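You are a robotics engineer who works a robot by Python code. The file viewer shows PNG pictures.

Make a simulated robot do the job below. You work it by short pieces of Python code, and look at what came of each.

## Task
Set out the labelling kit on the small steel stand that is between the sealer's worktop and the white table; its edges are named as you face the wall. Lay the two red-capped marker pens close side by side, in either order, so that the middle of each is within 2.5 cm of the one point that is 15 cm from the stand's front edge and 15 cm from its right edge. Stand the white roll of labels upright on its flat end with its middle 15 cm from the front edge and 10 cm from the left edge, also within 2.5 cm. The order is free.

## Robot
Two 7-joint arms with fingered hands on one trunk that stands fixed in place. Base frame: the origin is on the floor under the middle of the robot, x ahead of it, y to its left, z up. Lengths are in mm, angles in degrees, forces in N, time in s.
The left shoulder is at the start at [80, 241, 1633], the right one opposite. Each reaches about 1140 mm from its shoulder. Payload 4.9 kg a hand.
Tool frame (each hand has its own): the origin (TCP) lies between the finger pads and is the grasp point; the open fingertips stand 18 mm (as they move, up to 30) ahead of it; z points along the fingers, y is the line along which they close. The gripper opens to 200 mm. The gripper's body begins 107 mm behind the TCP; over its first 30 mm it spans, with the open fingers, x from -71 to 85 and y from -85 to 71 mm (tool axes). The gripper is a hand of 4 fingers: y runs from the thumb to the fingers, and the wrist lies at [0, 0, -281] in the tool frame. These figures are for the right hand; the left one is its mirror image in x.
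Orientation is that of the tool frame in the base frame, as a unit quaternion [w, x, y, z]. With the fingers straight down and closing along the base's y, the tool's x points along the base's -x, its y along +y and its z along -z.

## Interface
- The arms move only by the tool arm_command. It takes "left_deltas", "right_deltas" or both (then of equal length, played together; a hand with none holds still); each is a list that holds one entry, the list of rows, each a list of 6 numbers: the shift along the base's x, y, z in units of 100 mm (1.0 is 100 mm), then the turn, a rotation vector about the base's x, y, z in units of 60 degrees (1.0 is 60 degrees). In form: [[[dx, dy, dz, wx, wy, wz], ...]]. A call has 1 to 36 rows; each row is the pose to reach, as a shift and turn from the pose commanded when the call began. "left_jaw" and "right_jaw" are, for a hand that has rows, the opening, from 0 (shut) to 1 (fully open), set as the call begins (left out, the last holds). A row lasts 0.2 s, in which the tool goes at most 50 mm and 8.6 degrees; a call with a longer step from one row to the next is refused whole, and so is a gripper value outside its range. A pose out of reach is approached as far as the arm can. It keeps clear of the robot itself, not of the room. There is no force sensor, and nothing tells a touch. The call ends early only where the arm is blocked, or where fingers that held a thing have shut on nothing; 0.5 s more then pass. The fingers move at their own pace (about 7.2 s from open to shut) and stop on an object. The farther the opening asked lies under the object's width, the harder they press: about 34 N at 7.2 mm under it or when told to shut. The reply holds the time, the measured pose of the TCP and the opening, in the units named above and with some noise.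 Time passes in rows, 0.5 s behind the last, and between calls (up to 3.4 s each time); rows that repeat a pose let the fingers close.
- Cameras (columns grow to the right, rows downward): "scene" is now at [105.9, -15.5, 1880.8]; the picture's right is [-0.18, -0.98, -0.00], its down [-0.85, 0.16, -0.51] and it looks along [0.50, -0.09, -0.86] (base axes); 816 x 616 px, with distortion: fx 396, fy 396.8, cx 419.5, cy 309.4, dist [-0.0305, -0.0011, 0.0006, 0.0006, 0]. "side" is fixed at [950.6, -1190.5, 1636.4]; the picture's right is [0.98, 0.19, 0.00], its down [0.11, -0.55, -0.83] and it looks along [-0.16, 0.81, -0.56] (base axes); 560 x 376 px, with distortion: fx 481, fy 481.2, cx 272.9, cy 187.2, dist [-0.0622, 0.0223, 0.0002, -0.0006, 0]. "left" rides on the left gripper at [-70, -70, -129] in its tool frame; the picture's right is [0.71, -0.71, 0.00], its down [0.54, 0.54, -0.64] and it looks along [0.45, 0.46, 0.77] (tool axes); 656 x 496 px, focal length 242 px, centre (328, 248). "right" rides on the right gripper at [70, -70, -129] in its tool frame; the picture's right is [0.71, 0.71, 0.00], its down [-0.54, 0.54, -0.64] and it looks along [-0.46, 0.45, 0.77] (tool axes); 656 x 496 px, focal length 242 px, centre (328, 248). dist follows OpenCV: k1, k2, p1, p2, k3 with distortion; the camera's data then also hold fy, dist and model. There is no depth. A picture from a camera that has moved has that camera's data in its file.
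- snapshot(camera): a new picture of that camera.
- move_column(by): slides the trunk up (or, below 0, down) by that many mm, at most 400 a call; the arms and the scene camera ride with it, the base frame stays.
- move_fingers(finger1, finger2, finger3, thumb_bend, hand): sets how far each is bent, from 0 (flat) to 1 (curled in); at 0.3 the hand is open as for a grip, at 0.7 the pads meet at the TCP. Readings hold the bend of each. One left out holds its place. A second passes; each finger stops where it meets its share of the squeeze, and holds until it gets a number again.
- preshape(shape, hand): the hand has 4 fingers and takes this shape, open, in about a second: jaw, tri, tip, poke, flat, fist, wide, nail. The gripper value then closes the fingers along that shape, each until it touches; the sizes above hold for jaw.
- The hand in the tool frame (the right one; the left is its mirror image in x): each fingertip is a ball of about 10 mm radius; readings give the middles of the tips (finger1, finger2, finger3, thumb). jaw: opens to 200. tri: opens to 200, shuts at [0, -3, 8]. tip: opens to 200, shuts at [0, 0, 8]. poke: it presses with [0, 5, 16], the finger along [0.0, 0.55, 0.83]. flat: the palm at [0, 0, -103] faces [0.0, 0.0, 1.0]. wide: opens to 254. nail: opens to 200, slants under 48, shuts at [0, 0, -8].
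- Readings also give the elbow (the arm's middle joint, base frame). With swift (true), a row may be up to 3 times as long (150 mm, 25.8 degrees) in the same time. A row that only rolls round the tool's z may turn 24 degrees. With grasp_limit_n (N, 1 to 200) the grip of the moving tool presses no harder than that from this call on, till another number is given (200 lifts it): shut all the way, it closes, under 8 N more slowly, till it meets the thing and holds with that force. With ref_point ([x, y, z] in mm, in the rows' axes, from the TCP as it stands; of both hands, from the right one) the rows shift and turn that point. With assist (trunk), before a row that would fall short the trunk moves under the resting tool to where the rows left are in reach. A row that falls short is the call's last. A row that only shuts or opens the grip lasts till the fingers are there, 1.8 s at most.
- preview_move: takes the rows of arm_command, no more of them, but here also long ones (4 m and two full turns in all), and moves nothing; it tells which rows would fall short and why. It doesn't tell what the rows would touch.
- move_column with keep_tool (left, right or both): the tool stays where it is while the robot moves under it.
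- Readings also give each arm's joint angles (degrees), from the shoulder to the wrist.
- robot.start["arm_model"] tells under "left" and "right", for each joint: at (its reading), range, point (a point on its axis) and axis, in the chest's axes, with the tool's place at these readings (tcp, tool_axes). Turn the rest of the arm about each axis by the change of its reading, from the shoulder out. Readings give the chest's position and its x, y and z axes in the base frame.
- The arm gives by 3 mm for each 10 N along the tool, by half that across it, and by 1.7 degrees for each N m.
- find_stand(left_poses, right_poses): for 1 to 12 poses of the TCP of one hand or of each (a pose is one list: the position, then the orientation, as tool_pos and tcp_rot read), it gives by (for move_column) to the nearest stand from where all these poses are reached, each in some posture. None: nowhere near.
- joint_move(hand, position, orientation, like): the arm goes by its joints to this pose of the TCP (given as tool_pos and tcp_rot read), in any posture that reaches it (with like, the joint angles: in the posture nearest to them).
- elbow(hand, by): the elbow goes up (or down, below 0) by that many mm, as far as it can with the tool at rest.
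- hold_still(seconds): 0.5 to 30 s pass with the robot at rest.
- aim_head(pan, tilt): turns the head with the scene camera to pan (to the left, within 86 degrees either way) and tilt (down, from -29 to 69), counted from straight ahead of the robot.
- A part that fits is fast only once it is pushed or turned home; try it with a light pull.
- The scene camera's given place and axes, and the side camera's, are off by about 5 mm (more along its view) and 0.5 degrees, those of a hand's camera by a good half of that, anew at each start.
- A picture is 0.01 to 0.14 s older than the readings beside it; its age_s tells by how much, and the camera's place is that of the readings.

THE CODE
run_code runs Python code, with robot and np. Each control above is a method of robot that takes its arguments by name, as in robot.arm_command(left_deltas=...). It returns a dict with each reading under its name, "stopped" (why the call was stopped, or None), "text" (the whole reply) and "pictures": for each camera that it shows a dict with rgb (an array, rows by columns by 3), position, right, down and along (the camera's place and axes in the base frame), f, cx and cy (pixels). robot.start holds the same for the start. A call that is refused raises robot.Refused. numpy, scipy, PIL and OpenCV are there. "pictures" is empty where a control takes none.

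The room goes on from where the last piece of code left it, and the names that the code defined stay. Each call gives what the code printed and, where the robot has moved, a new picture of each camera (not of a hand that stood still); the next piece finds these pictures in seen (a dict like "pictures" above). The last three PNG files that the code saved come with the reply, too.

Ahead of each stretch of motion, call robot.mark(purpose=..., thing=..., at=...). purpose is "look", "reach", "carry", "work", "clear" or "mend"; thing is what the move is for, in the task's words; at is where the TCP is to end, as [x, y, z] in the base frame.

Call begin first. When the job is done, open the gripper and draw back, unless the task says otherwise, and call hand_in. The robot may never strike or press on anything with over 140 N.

Request:
begin()

```text
The code runs in /workdir/runs/start0.
clock: 0.0
left_tool_pos: [643.2, 130.0, 1080.8]
left_tcp_rot: [-0.001, 0.0, 1.0, 0.0]
left_width: 199.9
left_shape: jaw
left_bend: [0.3, 0.3, 0.3, 0.3]
left_fingertips: [[-109.4, -0.1, 7.2], [0.4, 109.5, 8.4], [109.4, -0.3, 7.5], [-0.1, -109.7, 7.7]]
left_joint angles: [3.8, 19.0, -18.6, 97.7, 6.6, -115.5, 106.7]
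left_elbow: [260.9, 242.9, 1222.8]
right_tool_pos: [664.8, -461.6, 1168.9]
right_tcp_rot: [-0.001, 0.0, 1.0, 0.001]
right_width: 200.0
right_shape: jaw
right_bend: [0.3, 0.3, 0.3, 0.3]
right_fingertips: [[109.6, 0.1, 8.0], [-0.1, 108.4, 8.1], [-108.2, 0.1, 7.5], [-0.3, -109.5, 8.1]]
right_joint angles: [57.6, 39.6, -54.3, 94.8, 35.0, -115.6, -83.6]
right_elbow: [271.0, -475.5, 1304.1]
trunk travel left (down, up): [-651.0, 189.0]
chest position: [7.1, -2.6, 1633.0]
chest axes: [[1.0, -0.0002, -0.0042], [0.0002, 1.0, 0.0014], [0.0042, -0.0014, 1.0]]
head pan, tilt: [-10.6, 59.3]
at 0 s; pictures: scene, right, left, side
```

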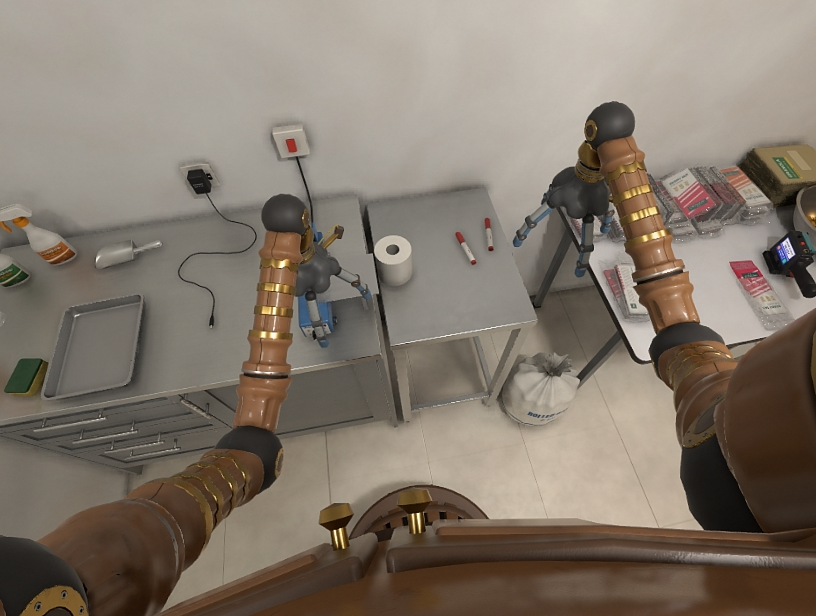

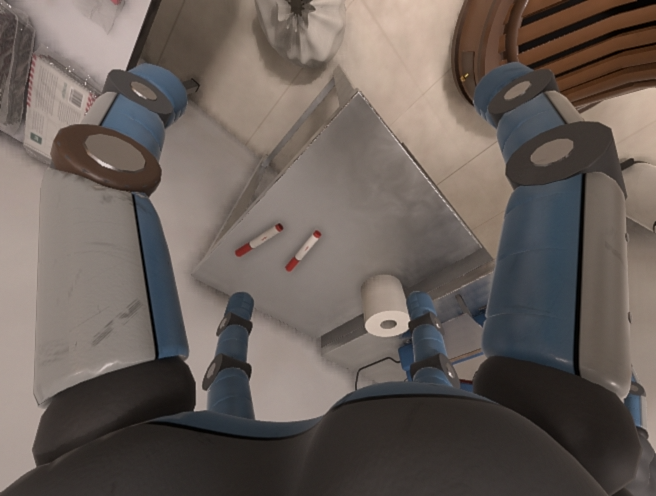

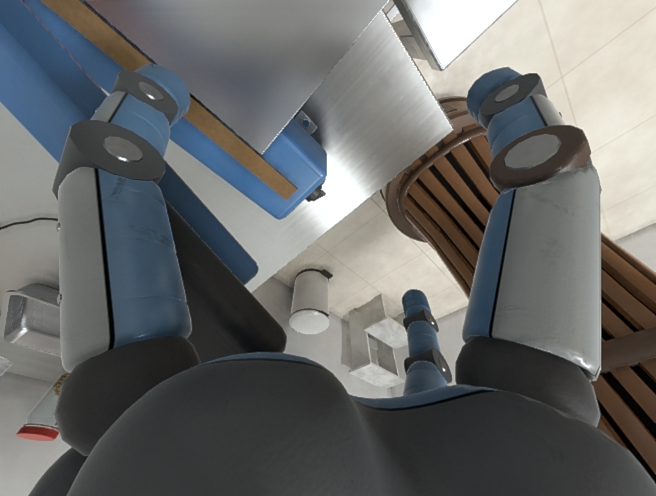

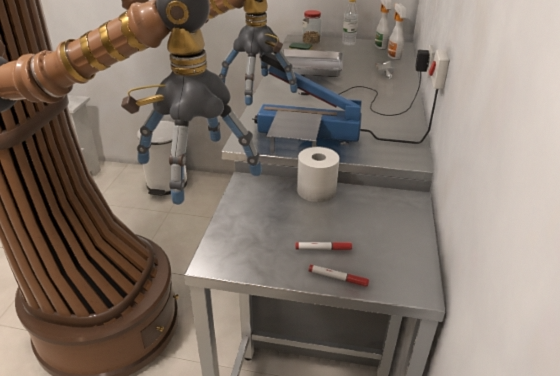

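```python
import numpy as np, cv2, json
from PIL import Image
s=robot.start
print(s.keys())
for k,p in s['pictures'].items():
    print(k,{a:(b if a!='rgb' else b.shape) for a,b in p.items()})
print(json.dumps(s['arm_model'],default=lambda x:np.asarray(x).tolist()))
P0=s['pictures']
def crop(p,box,sc,name):
    im=Image.fromarray(p['rgb']).crop(box)
    im=im.resize((im.width*sc,im.height*sc),Image.BICUBIC); im.save(name)
crop(P0['scene'],(350,170,550,360),5,'a.png')
crop(P0['side'],(170,130,460,340),4,'b.png')
crop(P0['right'],(180,70,510,360),3,'c.png')
```

```text
dict_keys(['stopped', 'text', 'clock', 'left_tool_pos', 'left_tcp_rot', 'left_width', 'left_shape', 'left_bend', 'left_fingertips', 'left_joint angles', 'left_elbow', 'right_tool_pos', 'right_tcp_rot', 'right_width', 'right_shape', 'right_bend', 'right_fingertips', 'right_joint angles', 'right_elbow', 'trunk travel left (down, up)', 'chest position', 'chest axes', 'head pan, tilt', 'pictures', 'arm_model'])
scene {'position': array([ 105.9,  -15.5, 1880.8]), 'right': array([-1.836e-01, -9.830e-01, -6.000e-04]), 'down': array([-0.8474,  0.1586, -0.5067]), 'along': array([ 0.4982, -0.0925, -0.8621]), 'f': 396.0, 'cx': 419.5, 'cy': 309.4, 'fy': 396.8, 'dist': array([-0.0305, -0.0011,  0.0006,  0.0006,  0.    ]), 'model': 'radial', 'age_s': 0.036, 'rgb': (616, 816, 3)}
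right {'position': array([ 593.2, -530.3, 1297.1]), 'right': array([-0.7069,  0.7073,  0.0013]), 'down': array([0.5419, 0.5403, 0.6438]), 'along': array([ 0.4547,  0.4557, -0.7652]), 'f': 241.5, 'cx': 328.0, 'cy': 248.0, 'age_s': 0.025, 'rgb': (496, 656, 3)}
left {'position': array([ 713.7,   59.6, 1210.2]), 'right': array([-7.068e-01, -7.074e-01,  4.000e-04]), 'down': array([-0.54  ,  0.5399,  0.6456]), 'along': array([-0.4569,  0.4561, -0.7636]), 'f': 241.5, 'cx': 328.0, 'cy': 248.0, 'age_s': 0.049, 'rgb': (496, 656, 3)}
side {'position': array([  950.6, -1190.5,  1636.4]), 'right': array([0.9819, 0.1893, 0.    ]), 'down': array([ 0.1065, -0.5523, -0.8268]), 'along': array([-0.1565,  0.8119, -0.5625]), 'f': 481.0, 'cx': 272.9, 'cy': 187.2, 'fy': 481.2, 'dist': array([-0.0622,  0.0223,  0.0002, -0.0006,  0.    ]), 'model': 'radial', 'age_s': 0.12, 'rgb': (376, 560, 3)}
{"left": {"at": [3.82, 19.03, -18.63, 97.71, 6.62, -115.48, 106.73], "range": [[-107.0, 107.0], [-66.0, 124.0], [-147.0, 147.0], [2.0, 147.0], [-164.0, 164.0], [-115.0, 115.0], [-172.0, 172.0]], "point": [[72.8, 243.4, 110.4], [73.2, 243.3, 0.1], [117.4, 246.0, -126.5], [258.3, 241.7, -409.1], [390.7, 206.9, -388.4], [632.5, 134.2, -265.7], [633.0, 134.0, -335.7]], "axis": [[-0.0042, 0.0014, 1.0], [0.0667, -0.9978, 0.0017], [-0.3293, -0.0204, 0.944], [-0.2377, -0.9658, -0.1038], [-0.8614, 0.259, -0.4369], [-0.2879, -0.9577, -0.0001], [-0.0071, 0.002, 1.0]], "slides": [false, false, false, false, false, false, false], "tcp": [634.5, 133.6, -546.4], "tool_axes": [[-1.0, 0.0001, -0.0071], [0.0001, 1.0, -0.002], [0.0071, -0.002, -1.0]]}, "right": {"at": [57.57, 39.58, -54.34, 94.77, 35.03, -115.56, -83.57], "range": [[-107.0, 107.0], [-66.0, 124.0], [-147.0, 147.0], [2.0, 147.0], [-164.0, 164.0], [-115.0, 115.0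], [-172.0, 172.0]], "point": [[72.8, -238.5, 111.1], [73.2, -238.6, 0.8], [119.5, -310.9, -102.3], [265.8, -477.2, -327.4], [401.2, -485.8, -299.9], [651.9, -457.3, -177.0], [652.4, -457.4, -247.0]], "axis": [[0.0042, -0.0014, -1.0], [-0.844, -0.5363, -0.0027], [0.3449, -0.5389, -0.7685], [-0.1583, -0.8404, 0.5183], [0.8933, 0.1017, 0.4378], [0.1118, -0.9937, 0.0028], [0.0073, -0.002, -1.0]], "slides": [false, false, false, false, false, false, false], "tcp": [654.0, -457.8, -457.7], "tool_axes": [[-1.0, 0.0002, -0.0073], [0.0002, 1.0, -0.002], [0.0073, -0.002, -1.0]]}}
at 0 s; pictures: a.png, b.png, c.png
```

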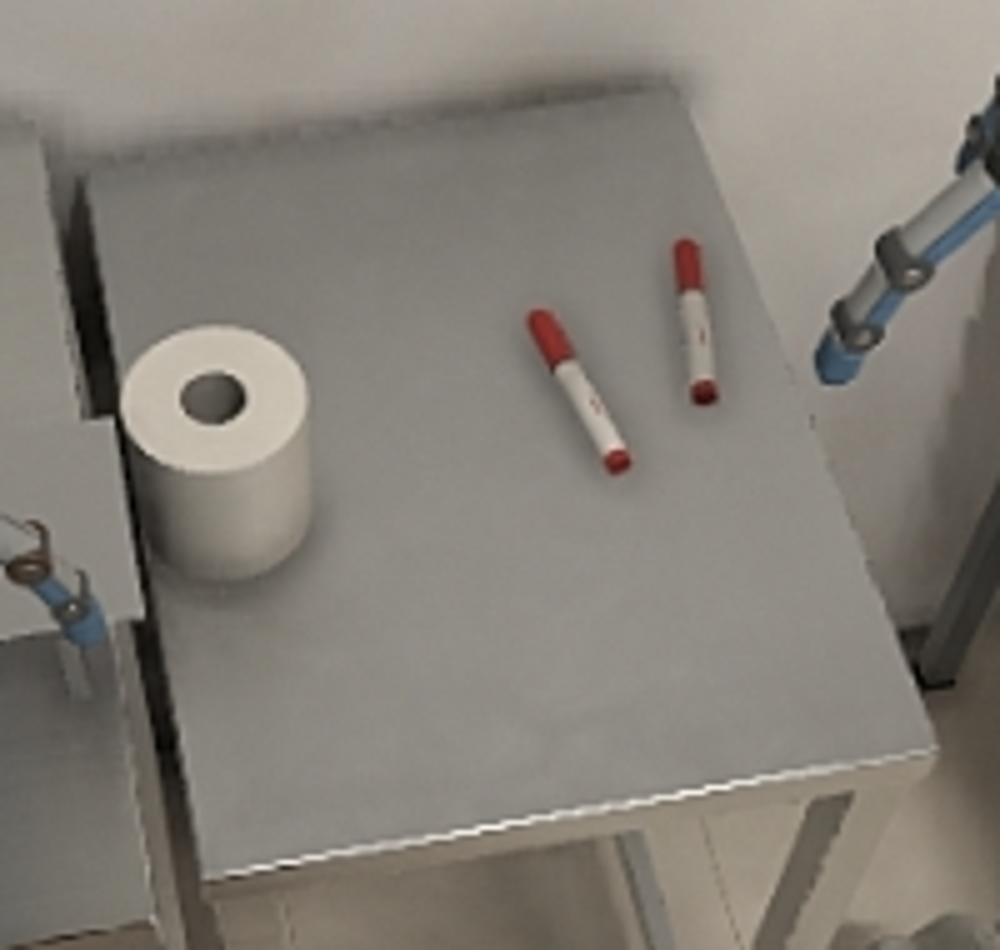

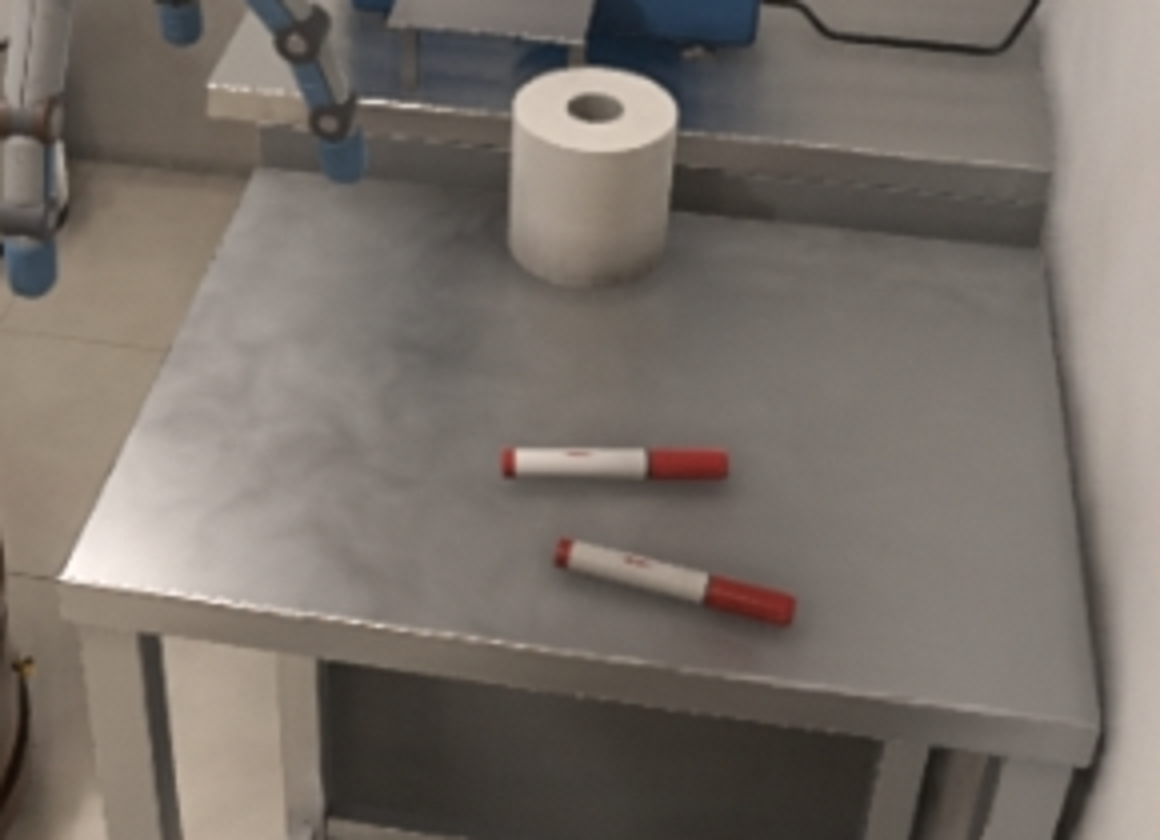

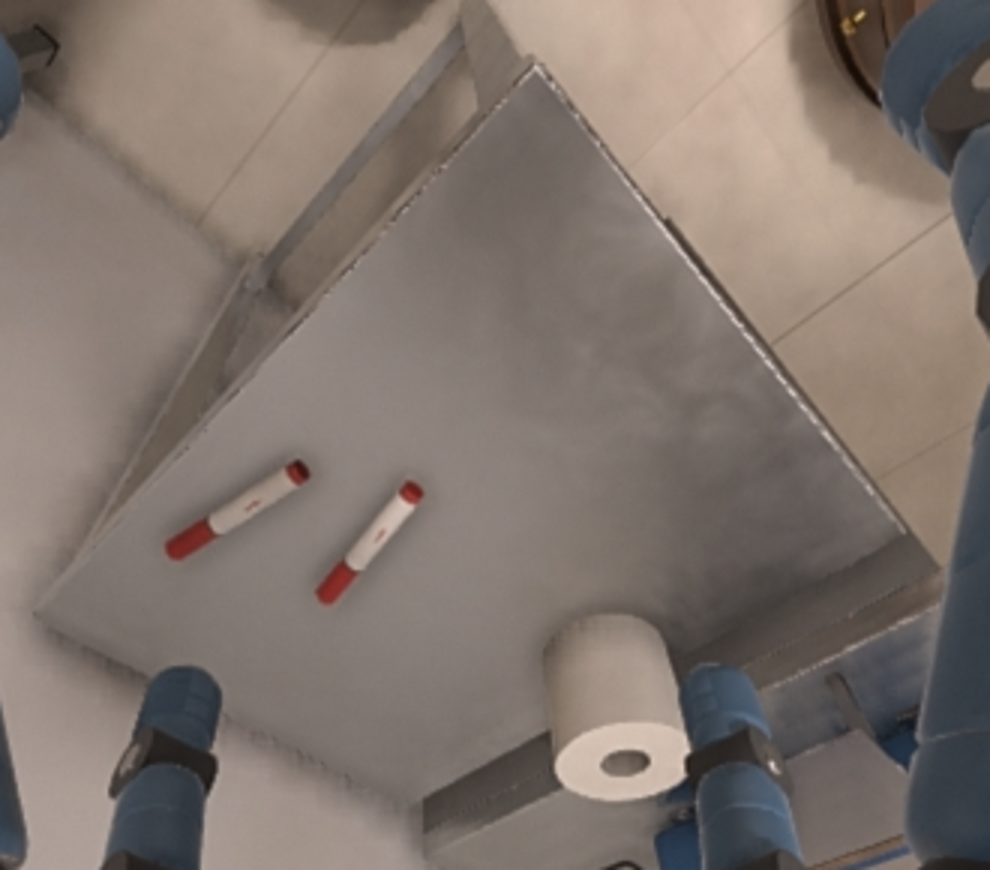

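```python
def ray(p,uv):
    K=np.array([[p['f'],0,p['cx']],[0,p.get('fy',p['f']),p['cy']],[0,0,1]])
    d=p.get('dist',np.zeros(5))
    x=cv2.undistortPoints(np.array([[uv]],float),K,np.array(d,float))[0,0]
    v=np.array(p['right'])*x[0]+np.array(p['down'])*x[1]+np.array(p['along'])
    return np.array(p['position'],float),v/np.linalg.norm(v)
def proj(p,X):
    X=np.atleast_2d(X)-p['position']
    R=np.array([p['right'],p['down'],p['along']])
    K=np.array([[p['f'],0,p['cx']],[0,p.get('fy',p['f']),p['cy']],[0,0,1]])
    return cv2.projectPoints((X@R.T).astype(float),np.zeros(3),np.zeros(3),K,np.array(p.get('dist',np.zeros(5)),float))[0][:,0]
def tri(rs):
    A=np.zeros((3,3));b=np.zeros(3)
    for o,v in rs:
        M=np.eye(3)-np.outer(v,v);A+=M;b+=M@o
    X=np.linalg.solve(A,b)
    return X,[round(float(np.linalg.norm(np.cross(X-o,v))),1) for o,v in rs]
def onz(p,uv,z):
    o,v=ray(p,uv);return o+v*(z-o[2])/v[2]
A=lambda u,v:(350+u/5-.5,170+v/5-.5)
B=lambda u,v:(170+u/4-.5,130+v/4-.5)
C=lambda u,v:(180+u/3-.5,70+v/3-.5)
pts={'FR':(A(936,750),B(60,579),C(537,64)),
'FL':(A(204,881),B(257,169),C(908,533)),
'BR':(A(680,88),B(1099,724),C(35,612)),
'BL':(A(86,175),B(1043,247),C(422,800)),
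'p1tail':(A(618,463),B(503,463),C(413,490)),
'p1cap':(A(538,312),B(728,465),C(324,600)),
'p2tail':(A(705,394),B(557,553),C(300,471)),
'p2cap':(A(685,241),B(795,610),C(169,553)),
'rolltop':(A(214,397),B(595,107),C(625,762))}
np.set_printoptions(precision=1,suppress=True)
for k,(a,b,c) in pts.items():
    rs=[ray(P0['scene'],a),ray(P0['side'],b),ray(P0['right'],c)]
    print(k,*tri(rs),tri(rs[:2])[0],tri(rs[1:])[0],tri(rs[::2])[0])
```

```text
FR [ 600.2 -457.4  860.7] [2.4, 5.2, 2.8] [ 601.3 -456.6  860.7] [ 601.3 -457.1  861.6] [ 598.1 -458.8  860.2]
FL [597.4 -18.2 862.1] [5.4, 7.6, 3.5] [599.5 -18.6 860.7] [595.4   9.3 843.6] [592.9 -21.1 865. ]
BR [1170.7 -458.5  857.6] [4.8, 6.8, 2.0] [1170.9 -458.1  858.7] [1173.6 -456.8  857.5] [1165.3 -459.7  858.3]
BL [1166.3  -10.9  856.4] [10.5, 14.1, 11.4] [1170.9  -16.4  858.2] [1184.5   22.7  837. ] [1142.8  -19.4  868.4]
p1tail [ 834.1 -322.6  869.9] [3.6, 4.7, 1.1] [ 834.3 -322.4  870.4] [ 835.9 -320.7  869.3] [ 831.8 -323.9  869.8]
p1cap [ 966.6 -300.3  871.7] [5.2, 4.7, 1.3] [ 966.9 -301.2  871.4] [ 970.  -296.3  869.6] [ 960.3 -301.8  875.7]
p2tail [ 877.1 -392.7  870.9] [3.2, 3.1, 0.2] [ 877.  -392.6  870.8] [ 878.6 -391.6  871. ] [ 875.  -393.4  871.6]
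p2cap [1010.6 -416.4  872. ] [4.7, 4.8, 1.4] [1010.3 -415.4  871.8] [1012.5 -416.1  873.6] [1008.5 -417.6  871.2]
rolltop [853.6 -69.6 972.2] [5.8, 6.6, 1.5] [854.5 -70.2 972.2] [857.7 -58.6 967.5] [848.8 -72.3 973.2]
at 0 s; pictures: none, as the robot has not moved
```

```python
crop(P0['scene'],(280,190,440,380),6,'a.png')
crop(P0['side'],(210,20,400,210),6,'b.png')
crop(P0['left'],(150,0,520,300),3,'c.png')
```

```text
at 0 s; pictures: a.png, b.png, c.png
```

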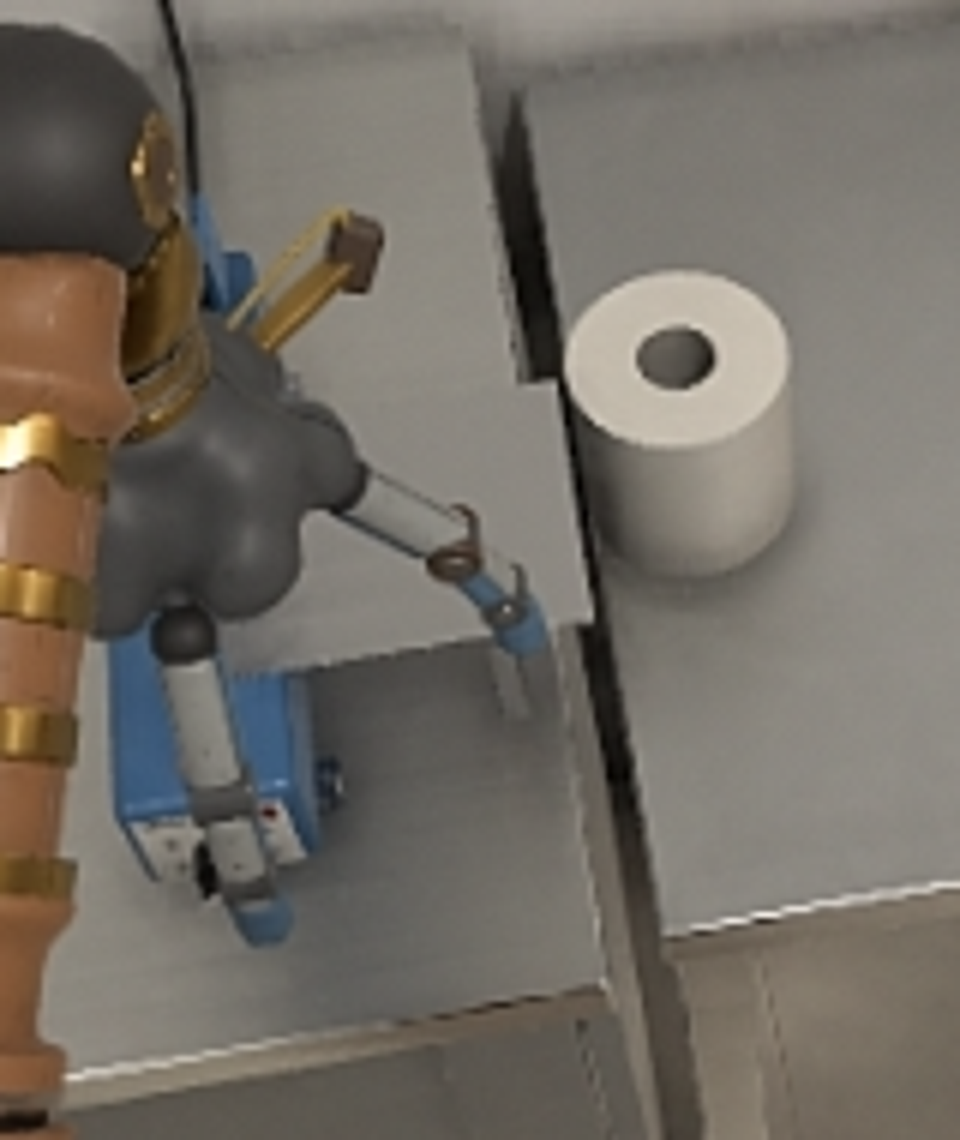

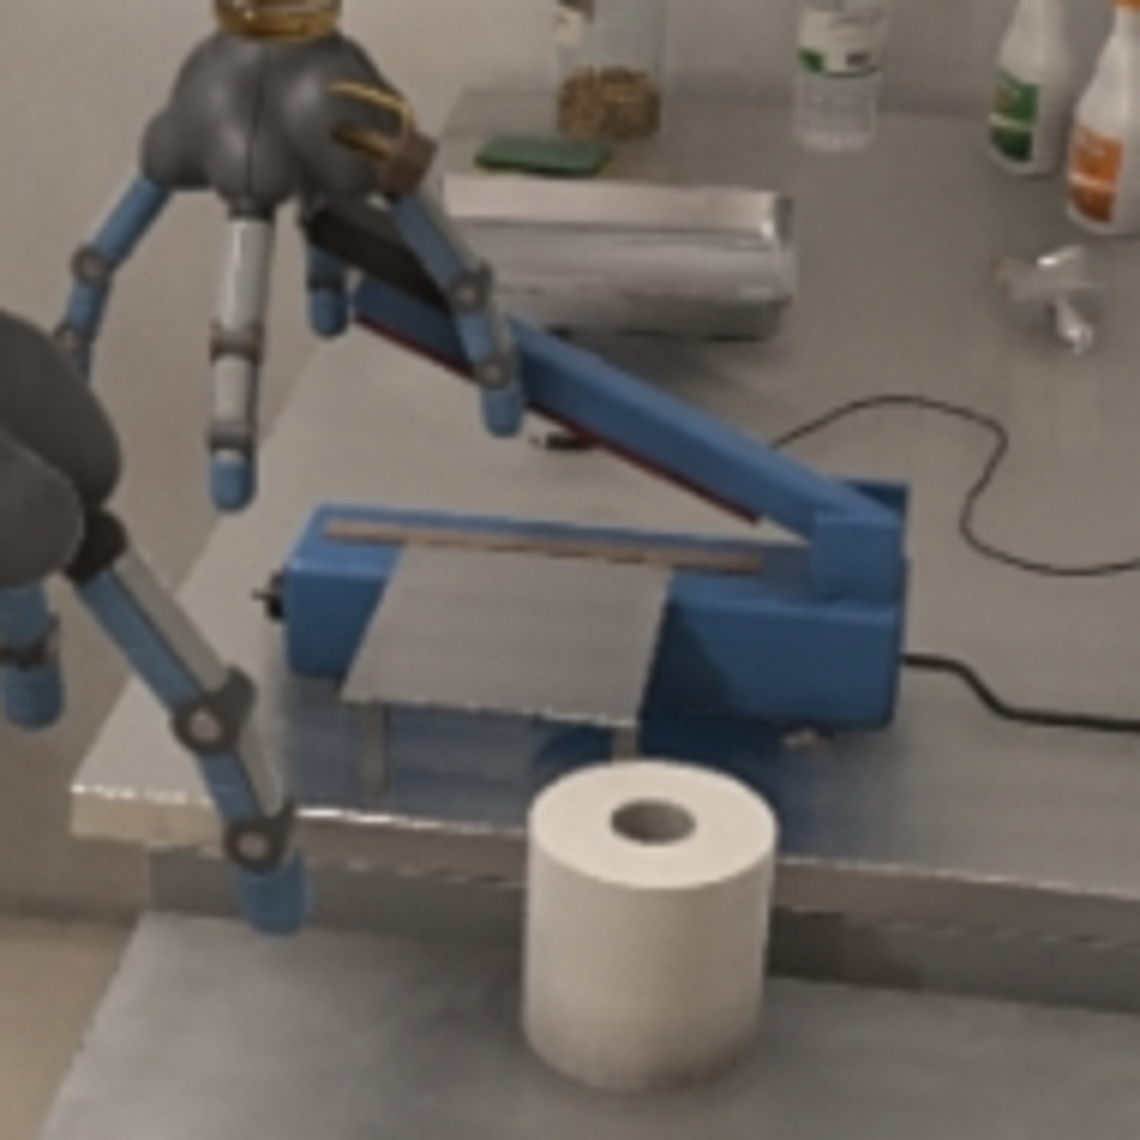

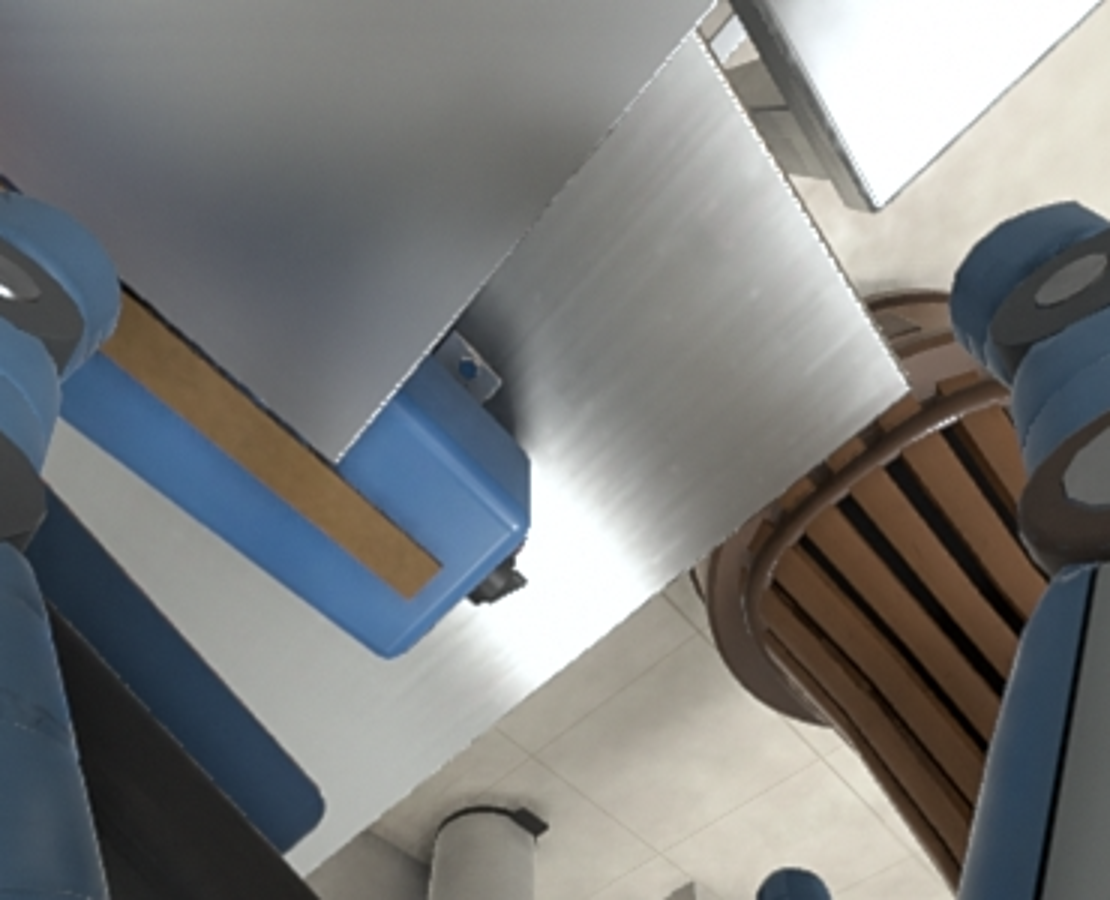

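```python
from scipy.optimize import least_squares
from scipy.spatial.transform import Rotation as Rot
A2=lambda u,v:(280+u/6-.5,190+v/6-.5)
B2=lambda u,v:(210+u/6-.5,20+v/6-.5)
L2=lambda u,v:(150+u/3-.5,0+v/3-.5)
obs={'FR':{'scene':A(936,750),'side':B(60,579),'right':C(537,64)},
'FL':{'scene':A2(664,938),'side':B2(146,912),'left':L2(877,207)},
'BR':{'scene':A(680,88),'side':B(1099,724),'right':C(35,612)},
'p1tail':{'scene':A(618,463),'side':B(503,463),'right':C(413,490)},
'p1cap':{'scene':A(539,316),'side':B(728,465),'right':C(325,598)},
'p2tail':{'scene':A(705,394),'side':B(557,553),'right':C(300,471)},
'p2cap':{'scene':A(685,246),'side':B(795,610),'right':C(171,552)},
'rolltop':{'scene':A2(676,358),'side':B2(654,821),'right':C(625,762)},
'wtFR':{'scene':A2(604,984),'side':B2(74,790),'left':L2(909,388)},
'shFR':{'scene':A2(594,623),'side':B2(343,695)},
'shBR':{'scene':A2(555,379),'side':B2(638,722)},
'shFL':{'side':B2(404,547),'left':L2(337,461)},
}
def pert(p,d):
    q=dict(p);R=Rot.from_rotvec(np.radians(d[3:])).as_matrix()
    q['position']=p['position']+d[:3]
    for k in('right','down','along'):q[k]=R@p[k]
    return q
cams=['scene','side','right','left'];sig={'scene':(4,.4),'side':(4,.4),'right':(2.5,.25),'left':(2.5,.25)}
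names=list(obs)
X0=np.array([tri([ray(P0[c],uv) for c,uv in obs[n].items()])[0] for n in names])
def res(x):
    D=x[:24].reshape(4,6);X=x[24:].reshape(-1,3);r=[]
    Q={c:pert(P0[c],D[i]) for i,c in enumerate(cams)}
    for i,c in enumerate(cams): r+=list(D[i,:3]/sig[c][0])+list(D[i,3:]/sig[c][1])
    for n,Xn in zip(names,X):
        for c,uv in obs[n].items(): r+=list((proj(Q[c],Xn)[0]-uv)/0.5)
    r+=[(X[0,2]-X[1,2])/.3,(X[0,2]-X[2,2])/.3]
    return np.array(r)
sol=least_squares(res,np.r_[np.zeros(24),X0.ravel()])
D=sol.x[:24].reshape(4,6);print(np.round(D,2).tolist(),sol.cost)
Q0={c:pert(P0[c],D[i]) for i,c in enumerate(cams)}
XX=dict(zip(names,sol.x[24:].reshape(-1,3)))
for n,a in zip(names,X0):print(n,XX[n],a)
zt=XX['rolltop'][2]
print('roll d',np.linalg.norm(onz(Q0['scene'],A2(566,365),zt)-onz(Q0['scene'],A2(791,352),zt)),np.linalg.norm(onz(Q0['side'],B2(529,820),zt)-onz(Q0['side'],B2(778,828),zt)))
print('roll bottom front',onz(Q0['scene'],A2(690,577),XX['FR'][2]),onz(Q0['side'],B2(640,1088),XX['FR'][2]))
o=Q0['side']['position']
print('pen d',np.linalg.norm(XX['p1tail']-o)*30/4/481)
```

```text
[[0.0, 0.74, 4.27, 0.17, -0.29, -0.26], [0.19, 0.85, -1.37, -0.12, 0.15, 0.11], [2.01, 0.27, -1.01, -0.03, -0.24, -0.15], [-2.08, -0.89, -0.13, -0.05, 0.12, 0.0]] 11.91101748937825
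FR [ 602.1 -459.1  862.2] [ 600.2 -457.4  860.7]
FL [601.8 -19.6 862.2] [601.2 -18.4 859.9]
BR [1170.  -460.9  862.2] [1170.7 -458.5  857.6]
p1tail [ 835.3 -325.4  873.3] [ 834.1 -322.6  869.9]
p1cap [ 966.6 -302.8  873.9] [ 965.6 -300.2  870.3]
p2tail [ 877.8 -395.3  874.6] [ 877.1 -392.7  870.9]
p2cap [1010.1 -418.4  874.9] [1009.8 -415.6  870.2]
rolltop [855.6 -71.9 973.8] [853.9 -68.9 971.5]
wtFR [558.4  10.3 912.5] [558.2  11.3 909.8]
shFR [700.4 -11.3 989.7] [698.9  -9.3 987.9]
shBR [840.8 -12.1 990.6] [839.6  -9.6 988. ]
shFL [700.1 153.  990.5] [703.5 152.6 994.5]
roll d 110.54733279813262 111.37841465188667
roll bottom front [802.4 -64.1 862.2] [ 861.  -121.5  862.2]
pen d 18.053086896094438
at 0 s; pictures: none, as the robot has not moved
```

```python
def ony(p,uv,y):
    o,v=ray(p,uv);return o+v*(y-o[1])/v[1]
print('strip',onz(Q0['left'],L2(440,567),990),onz(Q0['left'],L2(410,598),990))
print('body',onz(Q0['left'],L2(520,527),988),onz(Q0['left'],L2(388,657),988))
print('lever end',tri([ray(Q0['left'],L2(325,800)),ray(Q0['side'],B2(355,315))]))
print('handle end',tri([ray(Q0['left'],(286,333)),ray(Q0['side'],B2(303,240))]))
for y in (140,150,165): print(y,ony(Q0['side'],B2(303,240),y),ony(Q0['side'],B2(315,205),y),ony(Q0['side'],B2(355,315),y),ony(Q0['side'],B2(520,345),y))
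crop(P0['left'],(0,0,360,420),3,'c.png')
def quat(R):
    q=Rot.from_matrix(R).as_quat();return [q[3],q[0],q[1],q[2]]
Rdown=np.diag([-1.,1,-1])
def Rz(a):return Rot.from_euler('z',a,degrees=True).as_matrix()
def Ry(a):return Rot.from_euler('y',a,degrees=True).as_matrix()
def ori(yaw,tilt=0): return Rz(yaw)@Ry(-tilt)@Rdown
print(ori(0,10)[:,2])
for nm,p,R in [('p1',[900,-313,868],ori(9.7)),('p2',[944,-405,868],ori(-10)),('p2 t5',[944,-405,868],ori(-10,5)),('p2 t8',[944,-405,868],ori(-10,8)),('p2 t12',[944,-405,868],ori(-10,12)),('roll',[855,-71,950],ori(-18))]:
    print(nm,robot.find_stand(right_poses=[p+quat(R)])['text'])
print(robot.find_stand(left_poses=[[855,-71,950]+quat(ori(-18))]))
```

```text
strip [656.1 157.8 990. ] [655.9 173.8 990. ]
body [646.5 130.  988. ] [646.  199.3 988. ]
lever end (array([ 674. ,  151.4, 1115.3]), [1.2, 1.2])
handle end (array([ 652.4,  143.9, 1152.6]), [2.1, 2.1])
140 [ 652.1  140.  1155.8] [ 658.3  140.  1173.6] [ 677.6  140.  1119.4] [ 759.7  140.  1109.8]
150 [ 649.8  150.  1152.2] [ 656.1  150.  1170.1] [ 675.5  150.  1115.5] [ 758.2  150.  1105.9]
165 [ 646.5  165.  1146.8] [ 652.8  165.  1164.9] [ 672.4  165.  1109.7] [ 756.1  165.  1100. ]
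[ 0.2  0.  -1. ]
p1 by: None
p2 by: None
p2 t5 by: None
p2 t8 by: None
p2 t12 by: None
roll by: -300.0
{'stopped': None, 'text': 'by: None', 'by': None, 'pictures': {}}
at 0 s; pictures: scene, side, c.png
```

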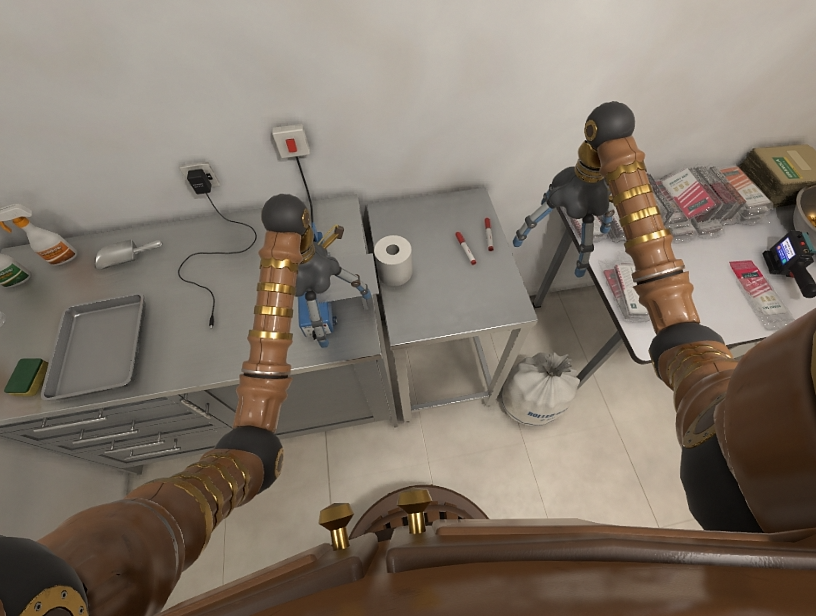

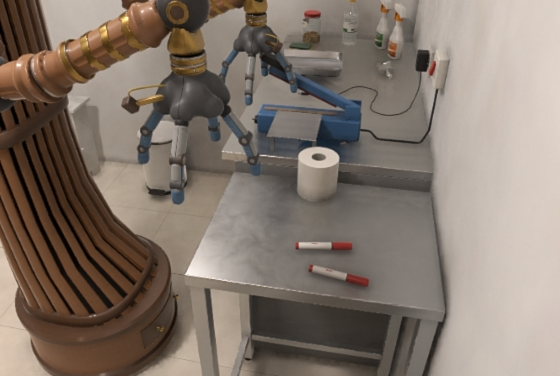

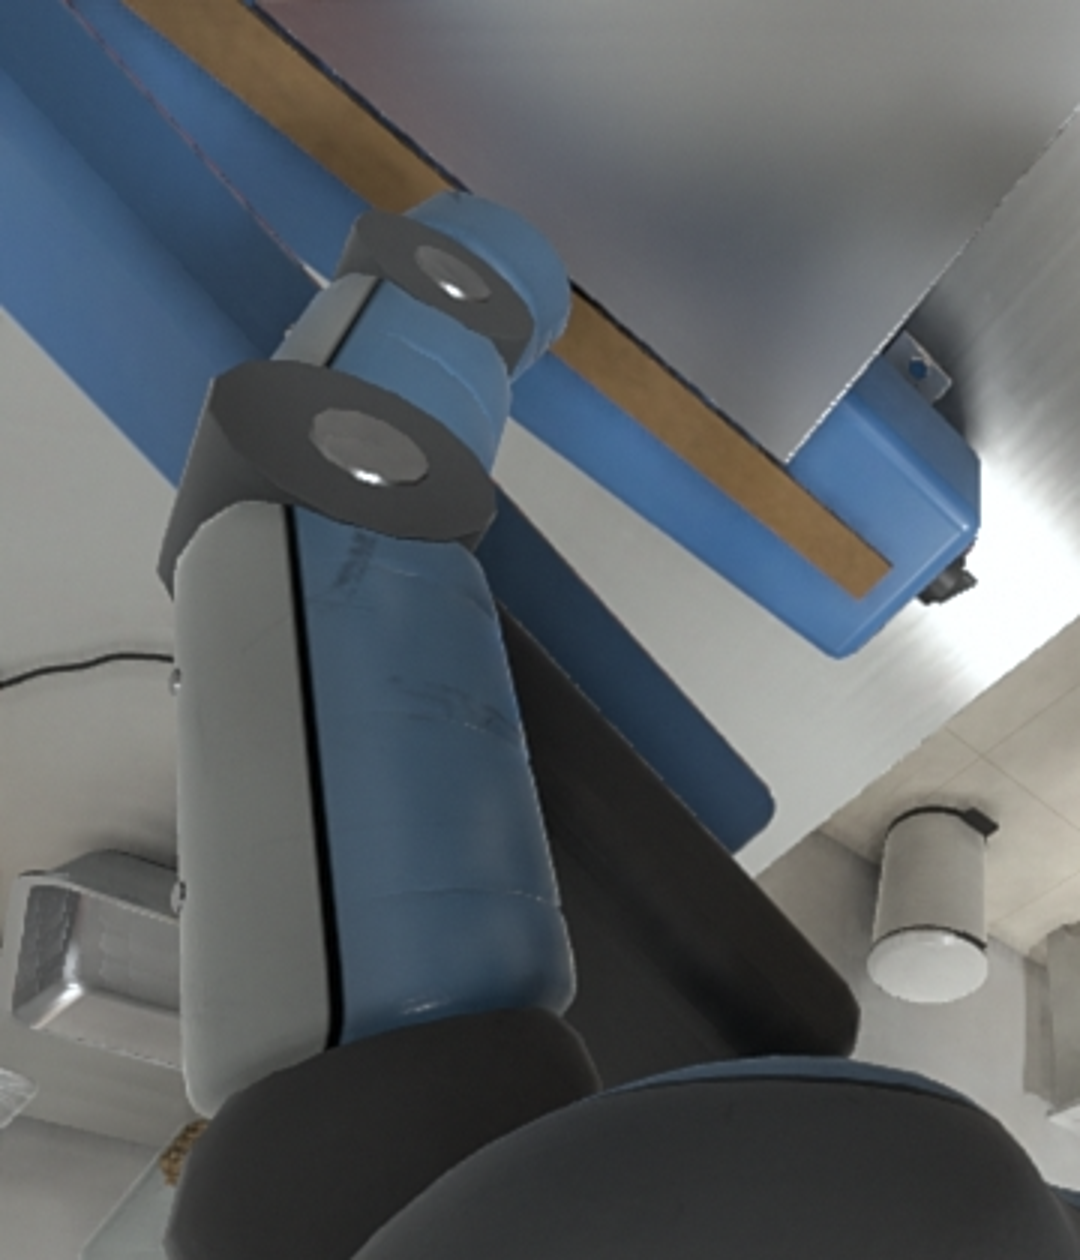

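```python
AM=s['arm_model']
for h in AM:
    pt=np.array(AM[h]['point']);print(h,np.linalg.norm(pt[3]-pt[1]),np.linalg.norm(pt[5]-pt[3]),np.linalg.norm(np.array(AM[h]['tcp'])-pt[5]))
for nm,p,yaw in [('p1',[900,-313,868],9.7),('p2',[944,-405,868],-10)]:
    print(nm,[(t,robot.find_stand(right_poses=[p+quat(ori(yaw,t))])['by']) for t in (3,6,9,12,15,18,21,25,30,35,40,45)])
print([(x,robot.find_stand(right_poses=[[x,-313,868]+quat(ori(9.7,0))])['by']) for x in (750,800,840,850,860,870,880,890)])
print([(x,robot.find_stand(right_poses=[[x,-400,868]+quat(ori(-10,0))])['by']) for x in (750,800,840,850,860,870,880,890)])
```

```text
left 449.12048494808164 414.90414555653695 280.70776619110484
right 449.1547172189111 414.8365702297713 280.7083005541518
p1 [(3, -400.0), (6, -400.0), (9, -400.0), (12, -400.0), (15, -400.0), (18, -400.0), (21, -500.0), (25, -500.0), (30, -500.0), (35, -400.0), (40, -300.0), (45, -300.0)]
p2 [(3, None), (6, None), (9, None), (12, None), (15, -400.0), (18, -400.0), (21, -400.0), (25, -500.0), (30, -500.0), (35, -500.0), (40, -500.0), (45, -500.0)]
[(750, -400.0), (800, -400.0), (840, -400.0), (850, -400.0), (860, -400.0), (870, -400.0), (880, -400.0), (890, -400.0)]
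[(750, -400.0), (800, -400.0), (840, -400.0), (850, -400.0), (860, -400.0), (870, -400.0), (880, -400.0), (890, None)]
at 0 s; pictures: scene, side
```

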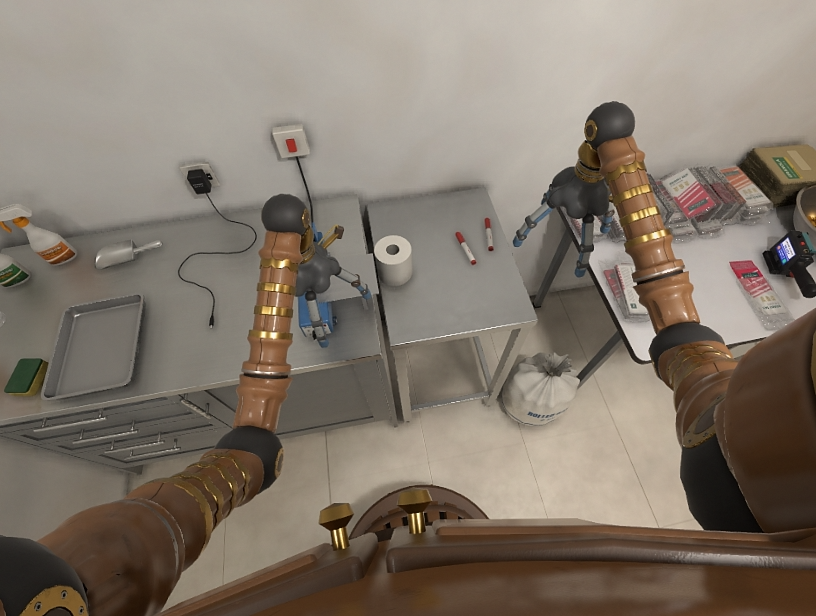

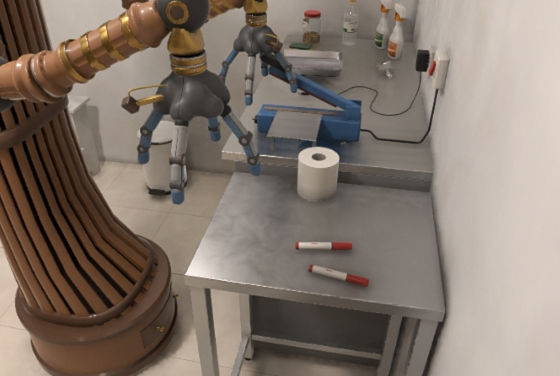

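```python
def Rq(q): return Rot.from_quat([q[1],q[2],q[3],q[0]]).as_matrix()
def row(p0,R0,p,R): return list((np.array(p,float)-p0)/100)+list(np.degrees(Rot.from_matrix(R@R0.T).as_rotvec())/60)
p0=np.array(s['right_tool_pos']);R0=Rq(s['right_tcp_rot'])
for x,t in [(900,0),(915,0),(925,0),(944,0),(944,4),(944,6),(944,8),(944,10)]:
    r=robot.preview_move(right_deltas=[[row(p0,R0,[x,-405,868+400],ori(-10,t))]])
    w=np.array([x,-405,1268])-281*ori(-10,t)[:,2]
    print(x,t,round(np.linalg.norm(w-[80,-241,1633])),r['text'])
print(r.keys())
```

```text
900 0 840 every row is in reach
right fingertips at the last pose, as now bent (base frame): [[790.0, -384.0, 1260.0], [917.0, -296.0, 1260.0], [1005.0, -422.0, 1261.0], [878.0, -512.0, 1261.0]]
915 0 855 every row is in reach
right fingertips at the last pose, as now bent (base frame): [[805.0, -384.0, 1260.0], [932.0, -296.0, 1260.0], [1020.0, -422.0, 1261.0], [893.0, -512.0, 1261.0]]
925 0 865 every row is in reach
right fingertips at the last pose, as now bent (base frame): [[815.0, -384.0, 1260.0], [942.0, -296.0, 1260.0], [1030.0, -422.0, 1261.0], [903.0, -512.0, 1261.0]]
944 0 883 right hand would fall short: row 1 (row 1: the arm is stretched; short by 19.0 mm and 1.0 degrees; no clear posture reaches the last pose from here; it does with the tool turned by [17.0, -25.0, 0.0] degrees about the base axes; with assist the robot looks for a place from which the rows are in reach)
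right fingertips at the last pose, as now bent (base frame): [[834.0, -384.0, 1260.0], [961.0, -296.0, 1260.0], [1049.0, -422.0, 1261.0], [922.0, -512.0, 1261.0]]
944 4 864 every row is in reach
right fingertips at the last pose, as now bent (base frame): [[835.0, -385.0, 1253.0], [961.0, -296.0, 1260.0], [1049.0, -422.0, 1268.0], [923.0, -512.0, 1261.0]]
944 6 854 every row is in reach
right fingertips at the last pose, as now bent (base frame): [[836.0, -385.0, 1249.0], [961.0, -296.0, 1260.0], [1049.0, -422.0, 1272.0], [923.0, -512.0, 1261.0]]
944 8 845 every row is in reach
right fingertips at the last pose, as now bent (base frame): [[836.0, -385.0, 1245.0], [962.0, -296.0, 1260.0], [1049.0, -422.0, 1276.0], [924.0, -512.0, 1261.0]]
944 10 835 every row is in reach
right fingertips at the last pose, as now bent (base frame): [[837.0, -385.0, 1241.0], [962.0, -296.0, 1260.0], [1049.0, -422.0, 1280.0], [924.0, -512.0, 1261.0]]
dict_keys(['stopped', 'text', 'every row is in reach', 'right fingertips at the last pose, as now bent (base frame)', 'pictures'])
at 0 s; pictures: scene, side
```

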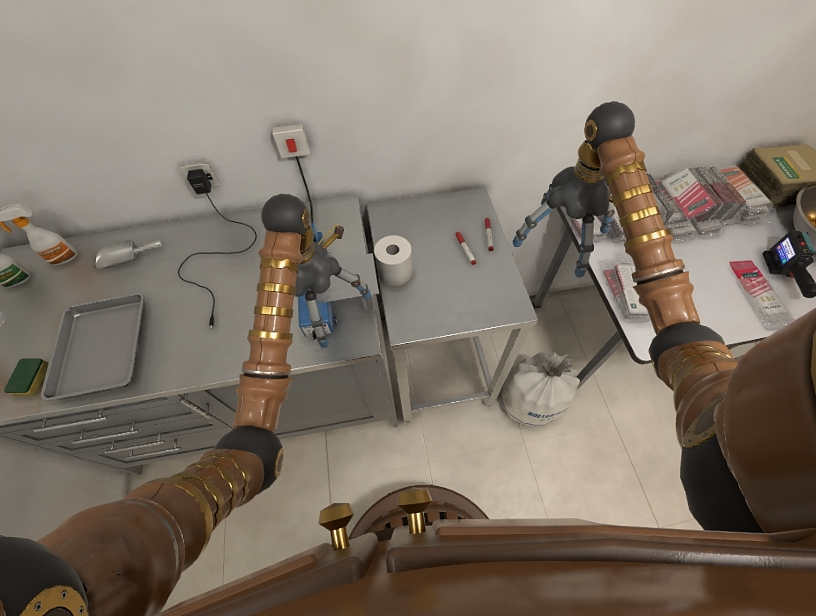

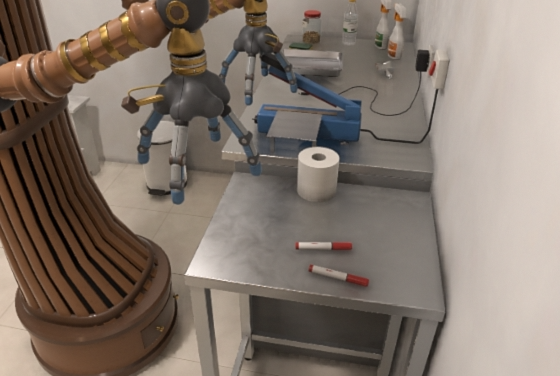

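```python
for uv in [(95,545),(203,722),(253,848),(275,912)]:
    print('finger',ony(Q0['side'],B2(*uv),-462-(10 if uv[0] in(203,253) else 0))-p0)
for uv in [(172,270),(135,240),(110,205),(85,150),(65,100)]:
    print('body',ony(Q0['side'],uv,0))
print('white table',[onz(Q0['scene'],(637,362),z) for z in (750,860)],[onz(Q0['scene'],(562,215),z) for z in (750,860)])
print('bin',onz(Q0['side'],(162,192),0))
from scipy.interpolate import PchipInterpolator, CubicSpline
cmd={'right':(p0.copy(),Rdown.copy()),'left':(np.array(s['left_tool_pos']),Rdown.copy())}
def path(h,wps,n):
    """smooth path through waypoints (pos,R), eased, n rows"""
    pa,Ra=cmd[h]
    W=np.array([np.zeros(6)]+[row(pa,Ra,p,R) for p,R in wps])
    d=np.r_[0,np.cumsum(np.maximum(np.linalg.norm(np.diff(W[:,:3],axis=0),axis=1),1e-3))];d/=d[-1]
    f=PchipInterpolator(d,W)
    t=np.arange(1,n+1)/n;u=t*t*(3-2*t)
    return f(u).tolist()
LW=[([620,112,1098],Rdown),([520,112,1105],Rdown),([400,300,1105],Rdown)]
RW=[([750,-280,1090],ori(-9))]
lr=path('left',LW,14);rr=path('right',RW,14)
print(np.array(lr)[:,:3]*100+cmd['left'][0])
print(robot.preview_move(left_deltas=[lr],right_deltas=[rr])['text'])
```

```text
finger [ 59.7  -0.4 109.6]
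finger [ 92.3 -10.4  60.6]
finger [106.  -10.4  19.2]
finger [109.8  -0.4  -9.2]
body [336.8   0.  390.2]
body [212.6   0.  514.5]
body [146.    0.  660.8]
body [103.    0.  873.7]
body [  77.2    0.  1045.1]
white table [array([ 453.7, -764.4,  750. ]), array([ 420. , -691.8,  860. ])] [array([1082.6, -762.2,  750. ]), array([ 988. , -689.7,  860. ])]
bin [-152.5  987.5    0. ]
[[ 640.   126.4 1084.1]
 [ 630.5  116.5 1092.9]
 [ 613.2  112.  1099.1]
 [ 584.1  112.  1102.2]
 [ 547.4  112.  1104.4]
 [ 515.4  112.2 1105. ]
 [ 488.5  121.3 1105. ]
 [ 463.4  142.7 1105. ]
 [ 441.8  173.1 1105. ]
 [ 424.8  208.2 1105. ]
 [ 412.7  242.9 1105. ]
 [ 405.1  272.4 1105. ]
 [ 401.2  292.6 1105. ]
 [ 400.   300.  1105. ]]
every row is in reach
left fingertips at the last pose, as now bent (base frame): [[509.0, 302.0, 1098.0], [399.0, 412.0, 1098.0], [289.0, 302.0, 1098.0], [399.0, 192.0, 1098.0]]
right fingertips at the last pose, as now bent (base frame): [[640.0, -261.0, 1082.0], [765.0, -171.0, 1082.0], [855.0, -295.0, 1083.0], [730.0, -387.0, 1083.0]]
at 0 s; pictures: scene, side
```

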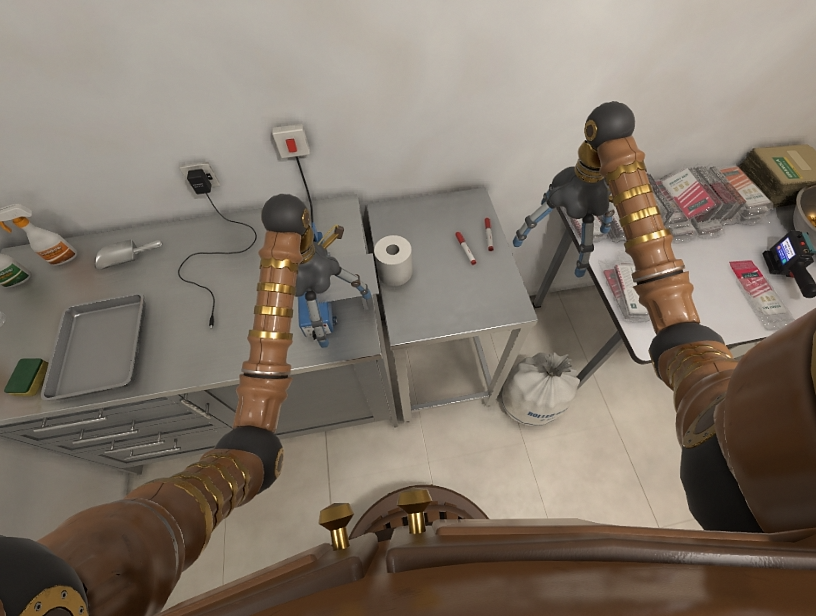

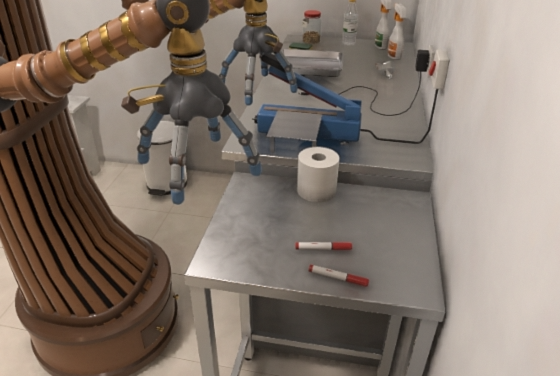

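```python
def show(r,h='right'):
    print('stopped',r['stopped'])
    for k in ('tool_pos','tcp_rot','width','bend','fingertips','joint angles','elbow'): print(' ',h,k,r.get(h+'_'+k))
    print('  chest',r.get('chest position'),r.get('clock'))
LW=[([620,112,1098],Rdown),([520,115,1105],Rdown),([390,335,1105],Rdown)]
RW=[([755,-275,1075],ori(-9))]
lr=path('left',LW,15);rr=path('right',RW,15)
pv=robot.preview_move(left_deltas=[lr],right_deltas=[rr])['text'];print(pv)
assert pv.startswith('every row')
robot.mark(purpose='reach',thing='white roll of labels',at=[855,-71,950])
r=robot.arm_command(left_deltas=[lr],right_deltas=[rr],right_jaw=0.68)
cmd['left']=(np.array(LW[-1][0],float),LW[-1][1]);cmd['right']=(np.array(RW[-1][0],float),RW[-1][1])
show(r);show(r,'left')
```

```text
every row is in reach
left fingertips at the last pose, as now bent (base frame): [[499.0, 337.0, 1098.0], [389.0, 447.0, 1098.0], [279.0, 337.0, 1098.0], [389.0, 227.0, 1098.0]]
right fingertips at the last pose, as now bent (base frame): [[645.0, -256.0, 1067.0], [770.0, -166.0, 1067.0], [860.0, -290.0, 1068.0], [735.0, -382.0, 1068.0]]
stopped None
  right tool_pos [753.6, -275.0, 1076.7]
  right tcp_rot [0.0, 0.079, 0.997, 0.0]
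  right width 138.0
  right bend [0.43, 0.43, 0.43, 0.43]
  right fingertips [[77.3, -0.7, 9.0], [0.0, 77.4, 9.2], [-77.3, 0.4, 9.2], [0.3, -77.6, 9.0]]
  right joint angles [39.5, 46.0, -66.1, 77.6, 41.5, -97.6, -56.1]
  right elbow [359.8, -422.9, 1336.9]
  chest [6.3, -0.2, 1633.6] 4.2
stopped None
  left tool_pos [390.3, 338.1, 1107.1]
  left tcp_rot [-0.001, 0.0, 1.0, 0.0]
  left width 199.9
  left bend [0.3, 0.3, 0.3, 0.3]
  left fingertips [[-109.4, -0.1, 7.2], [0.4, 109.5, 8.4], [109.4, -0.3, 7.5], [-0.1, -109.7, 7.7]]
  left joint angles [95.3, 59.6, -119.6, 135.6, 48.6, -93.6, 137.1]
  left elbow [79.3, 621.2, 1388.5]
  chest [6.3, -0.2, 1633.6] 4.2
at 4 s; pictures: scene, right, left, side
```

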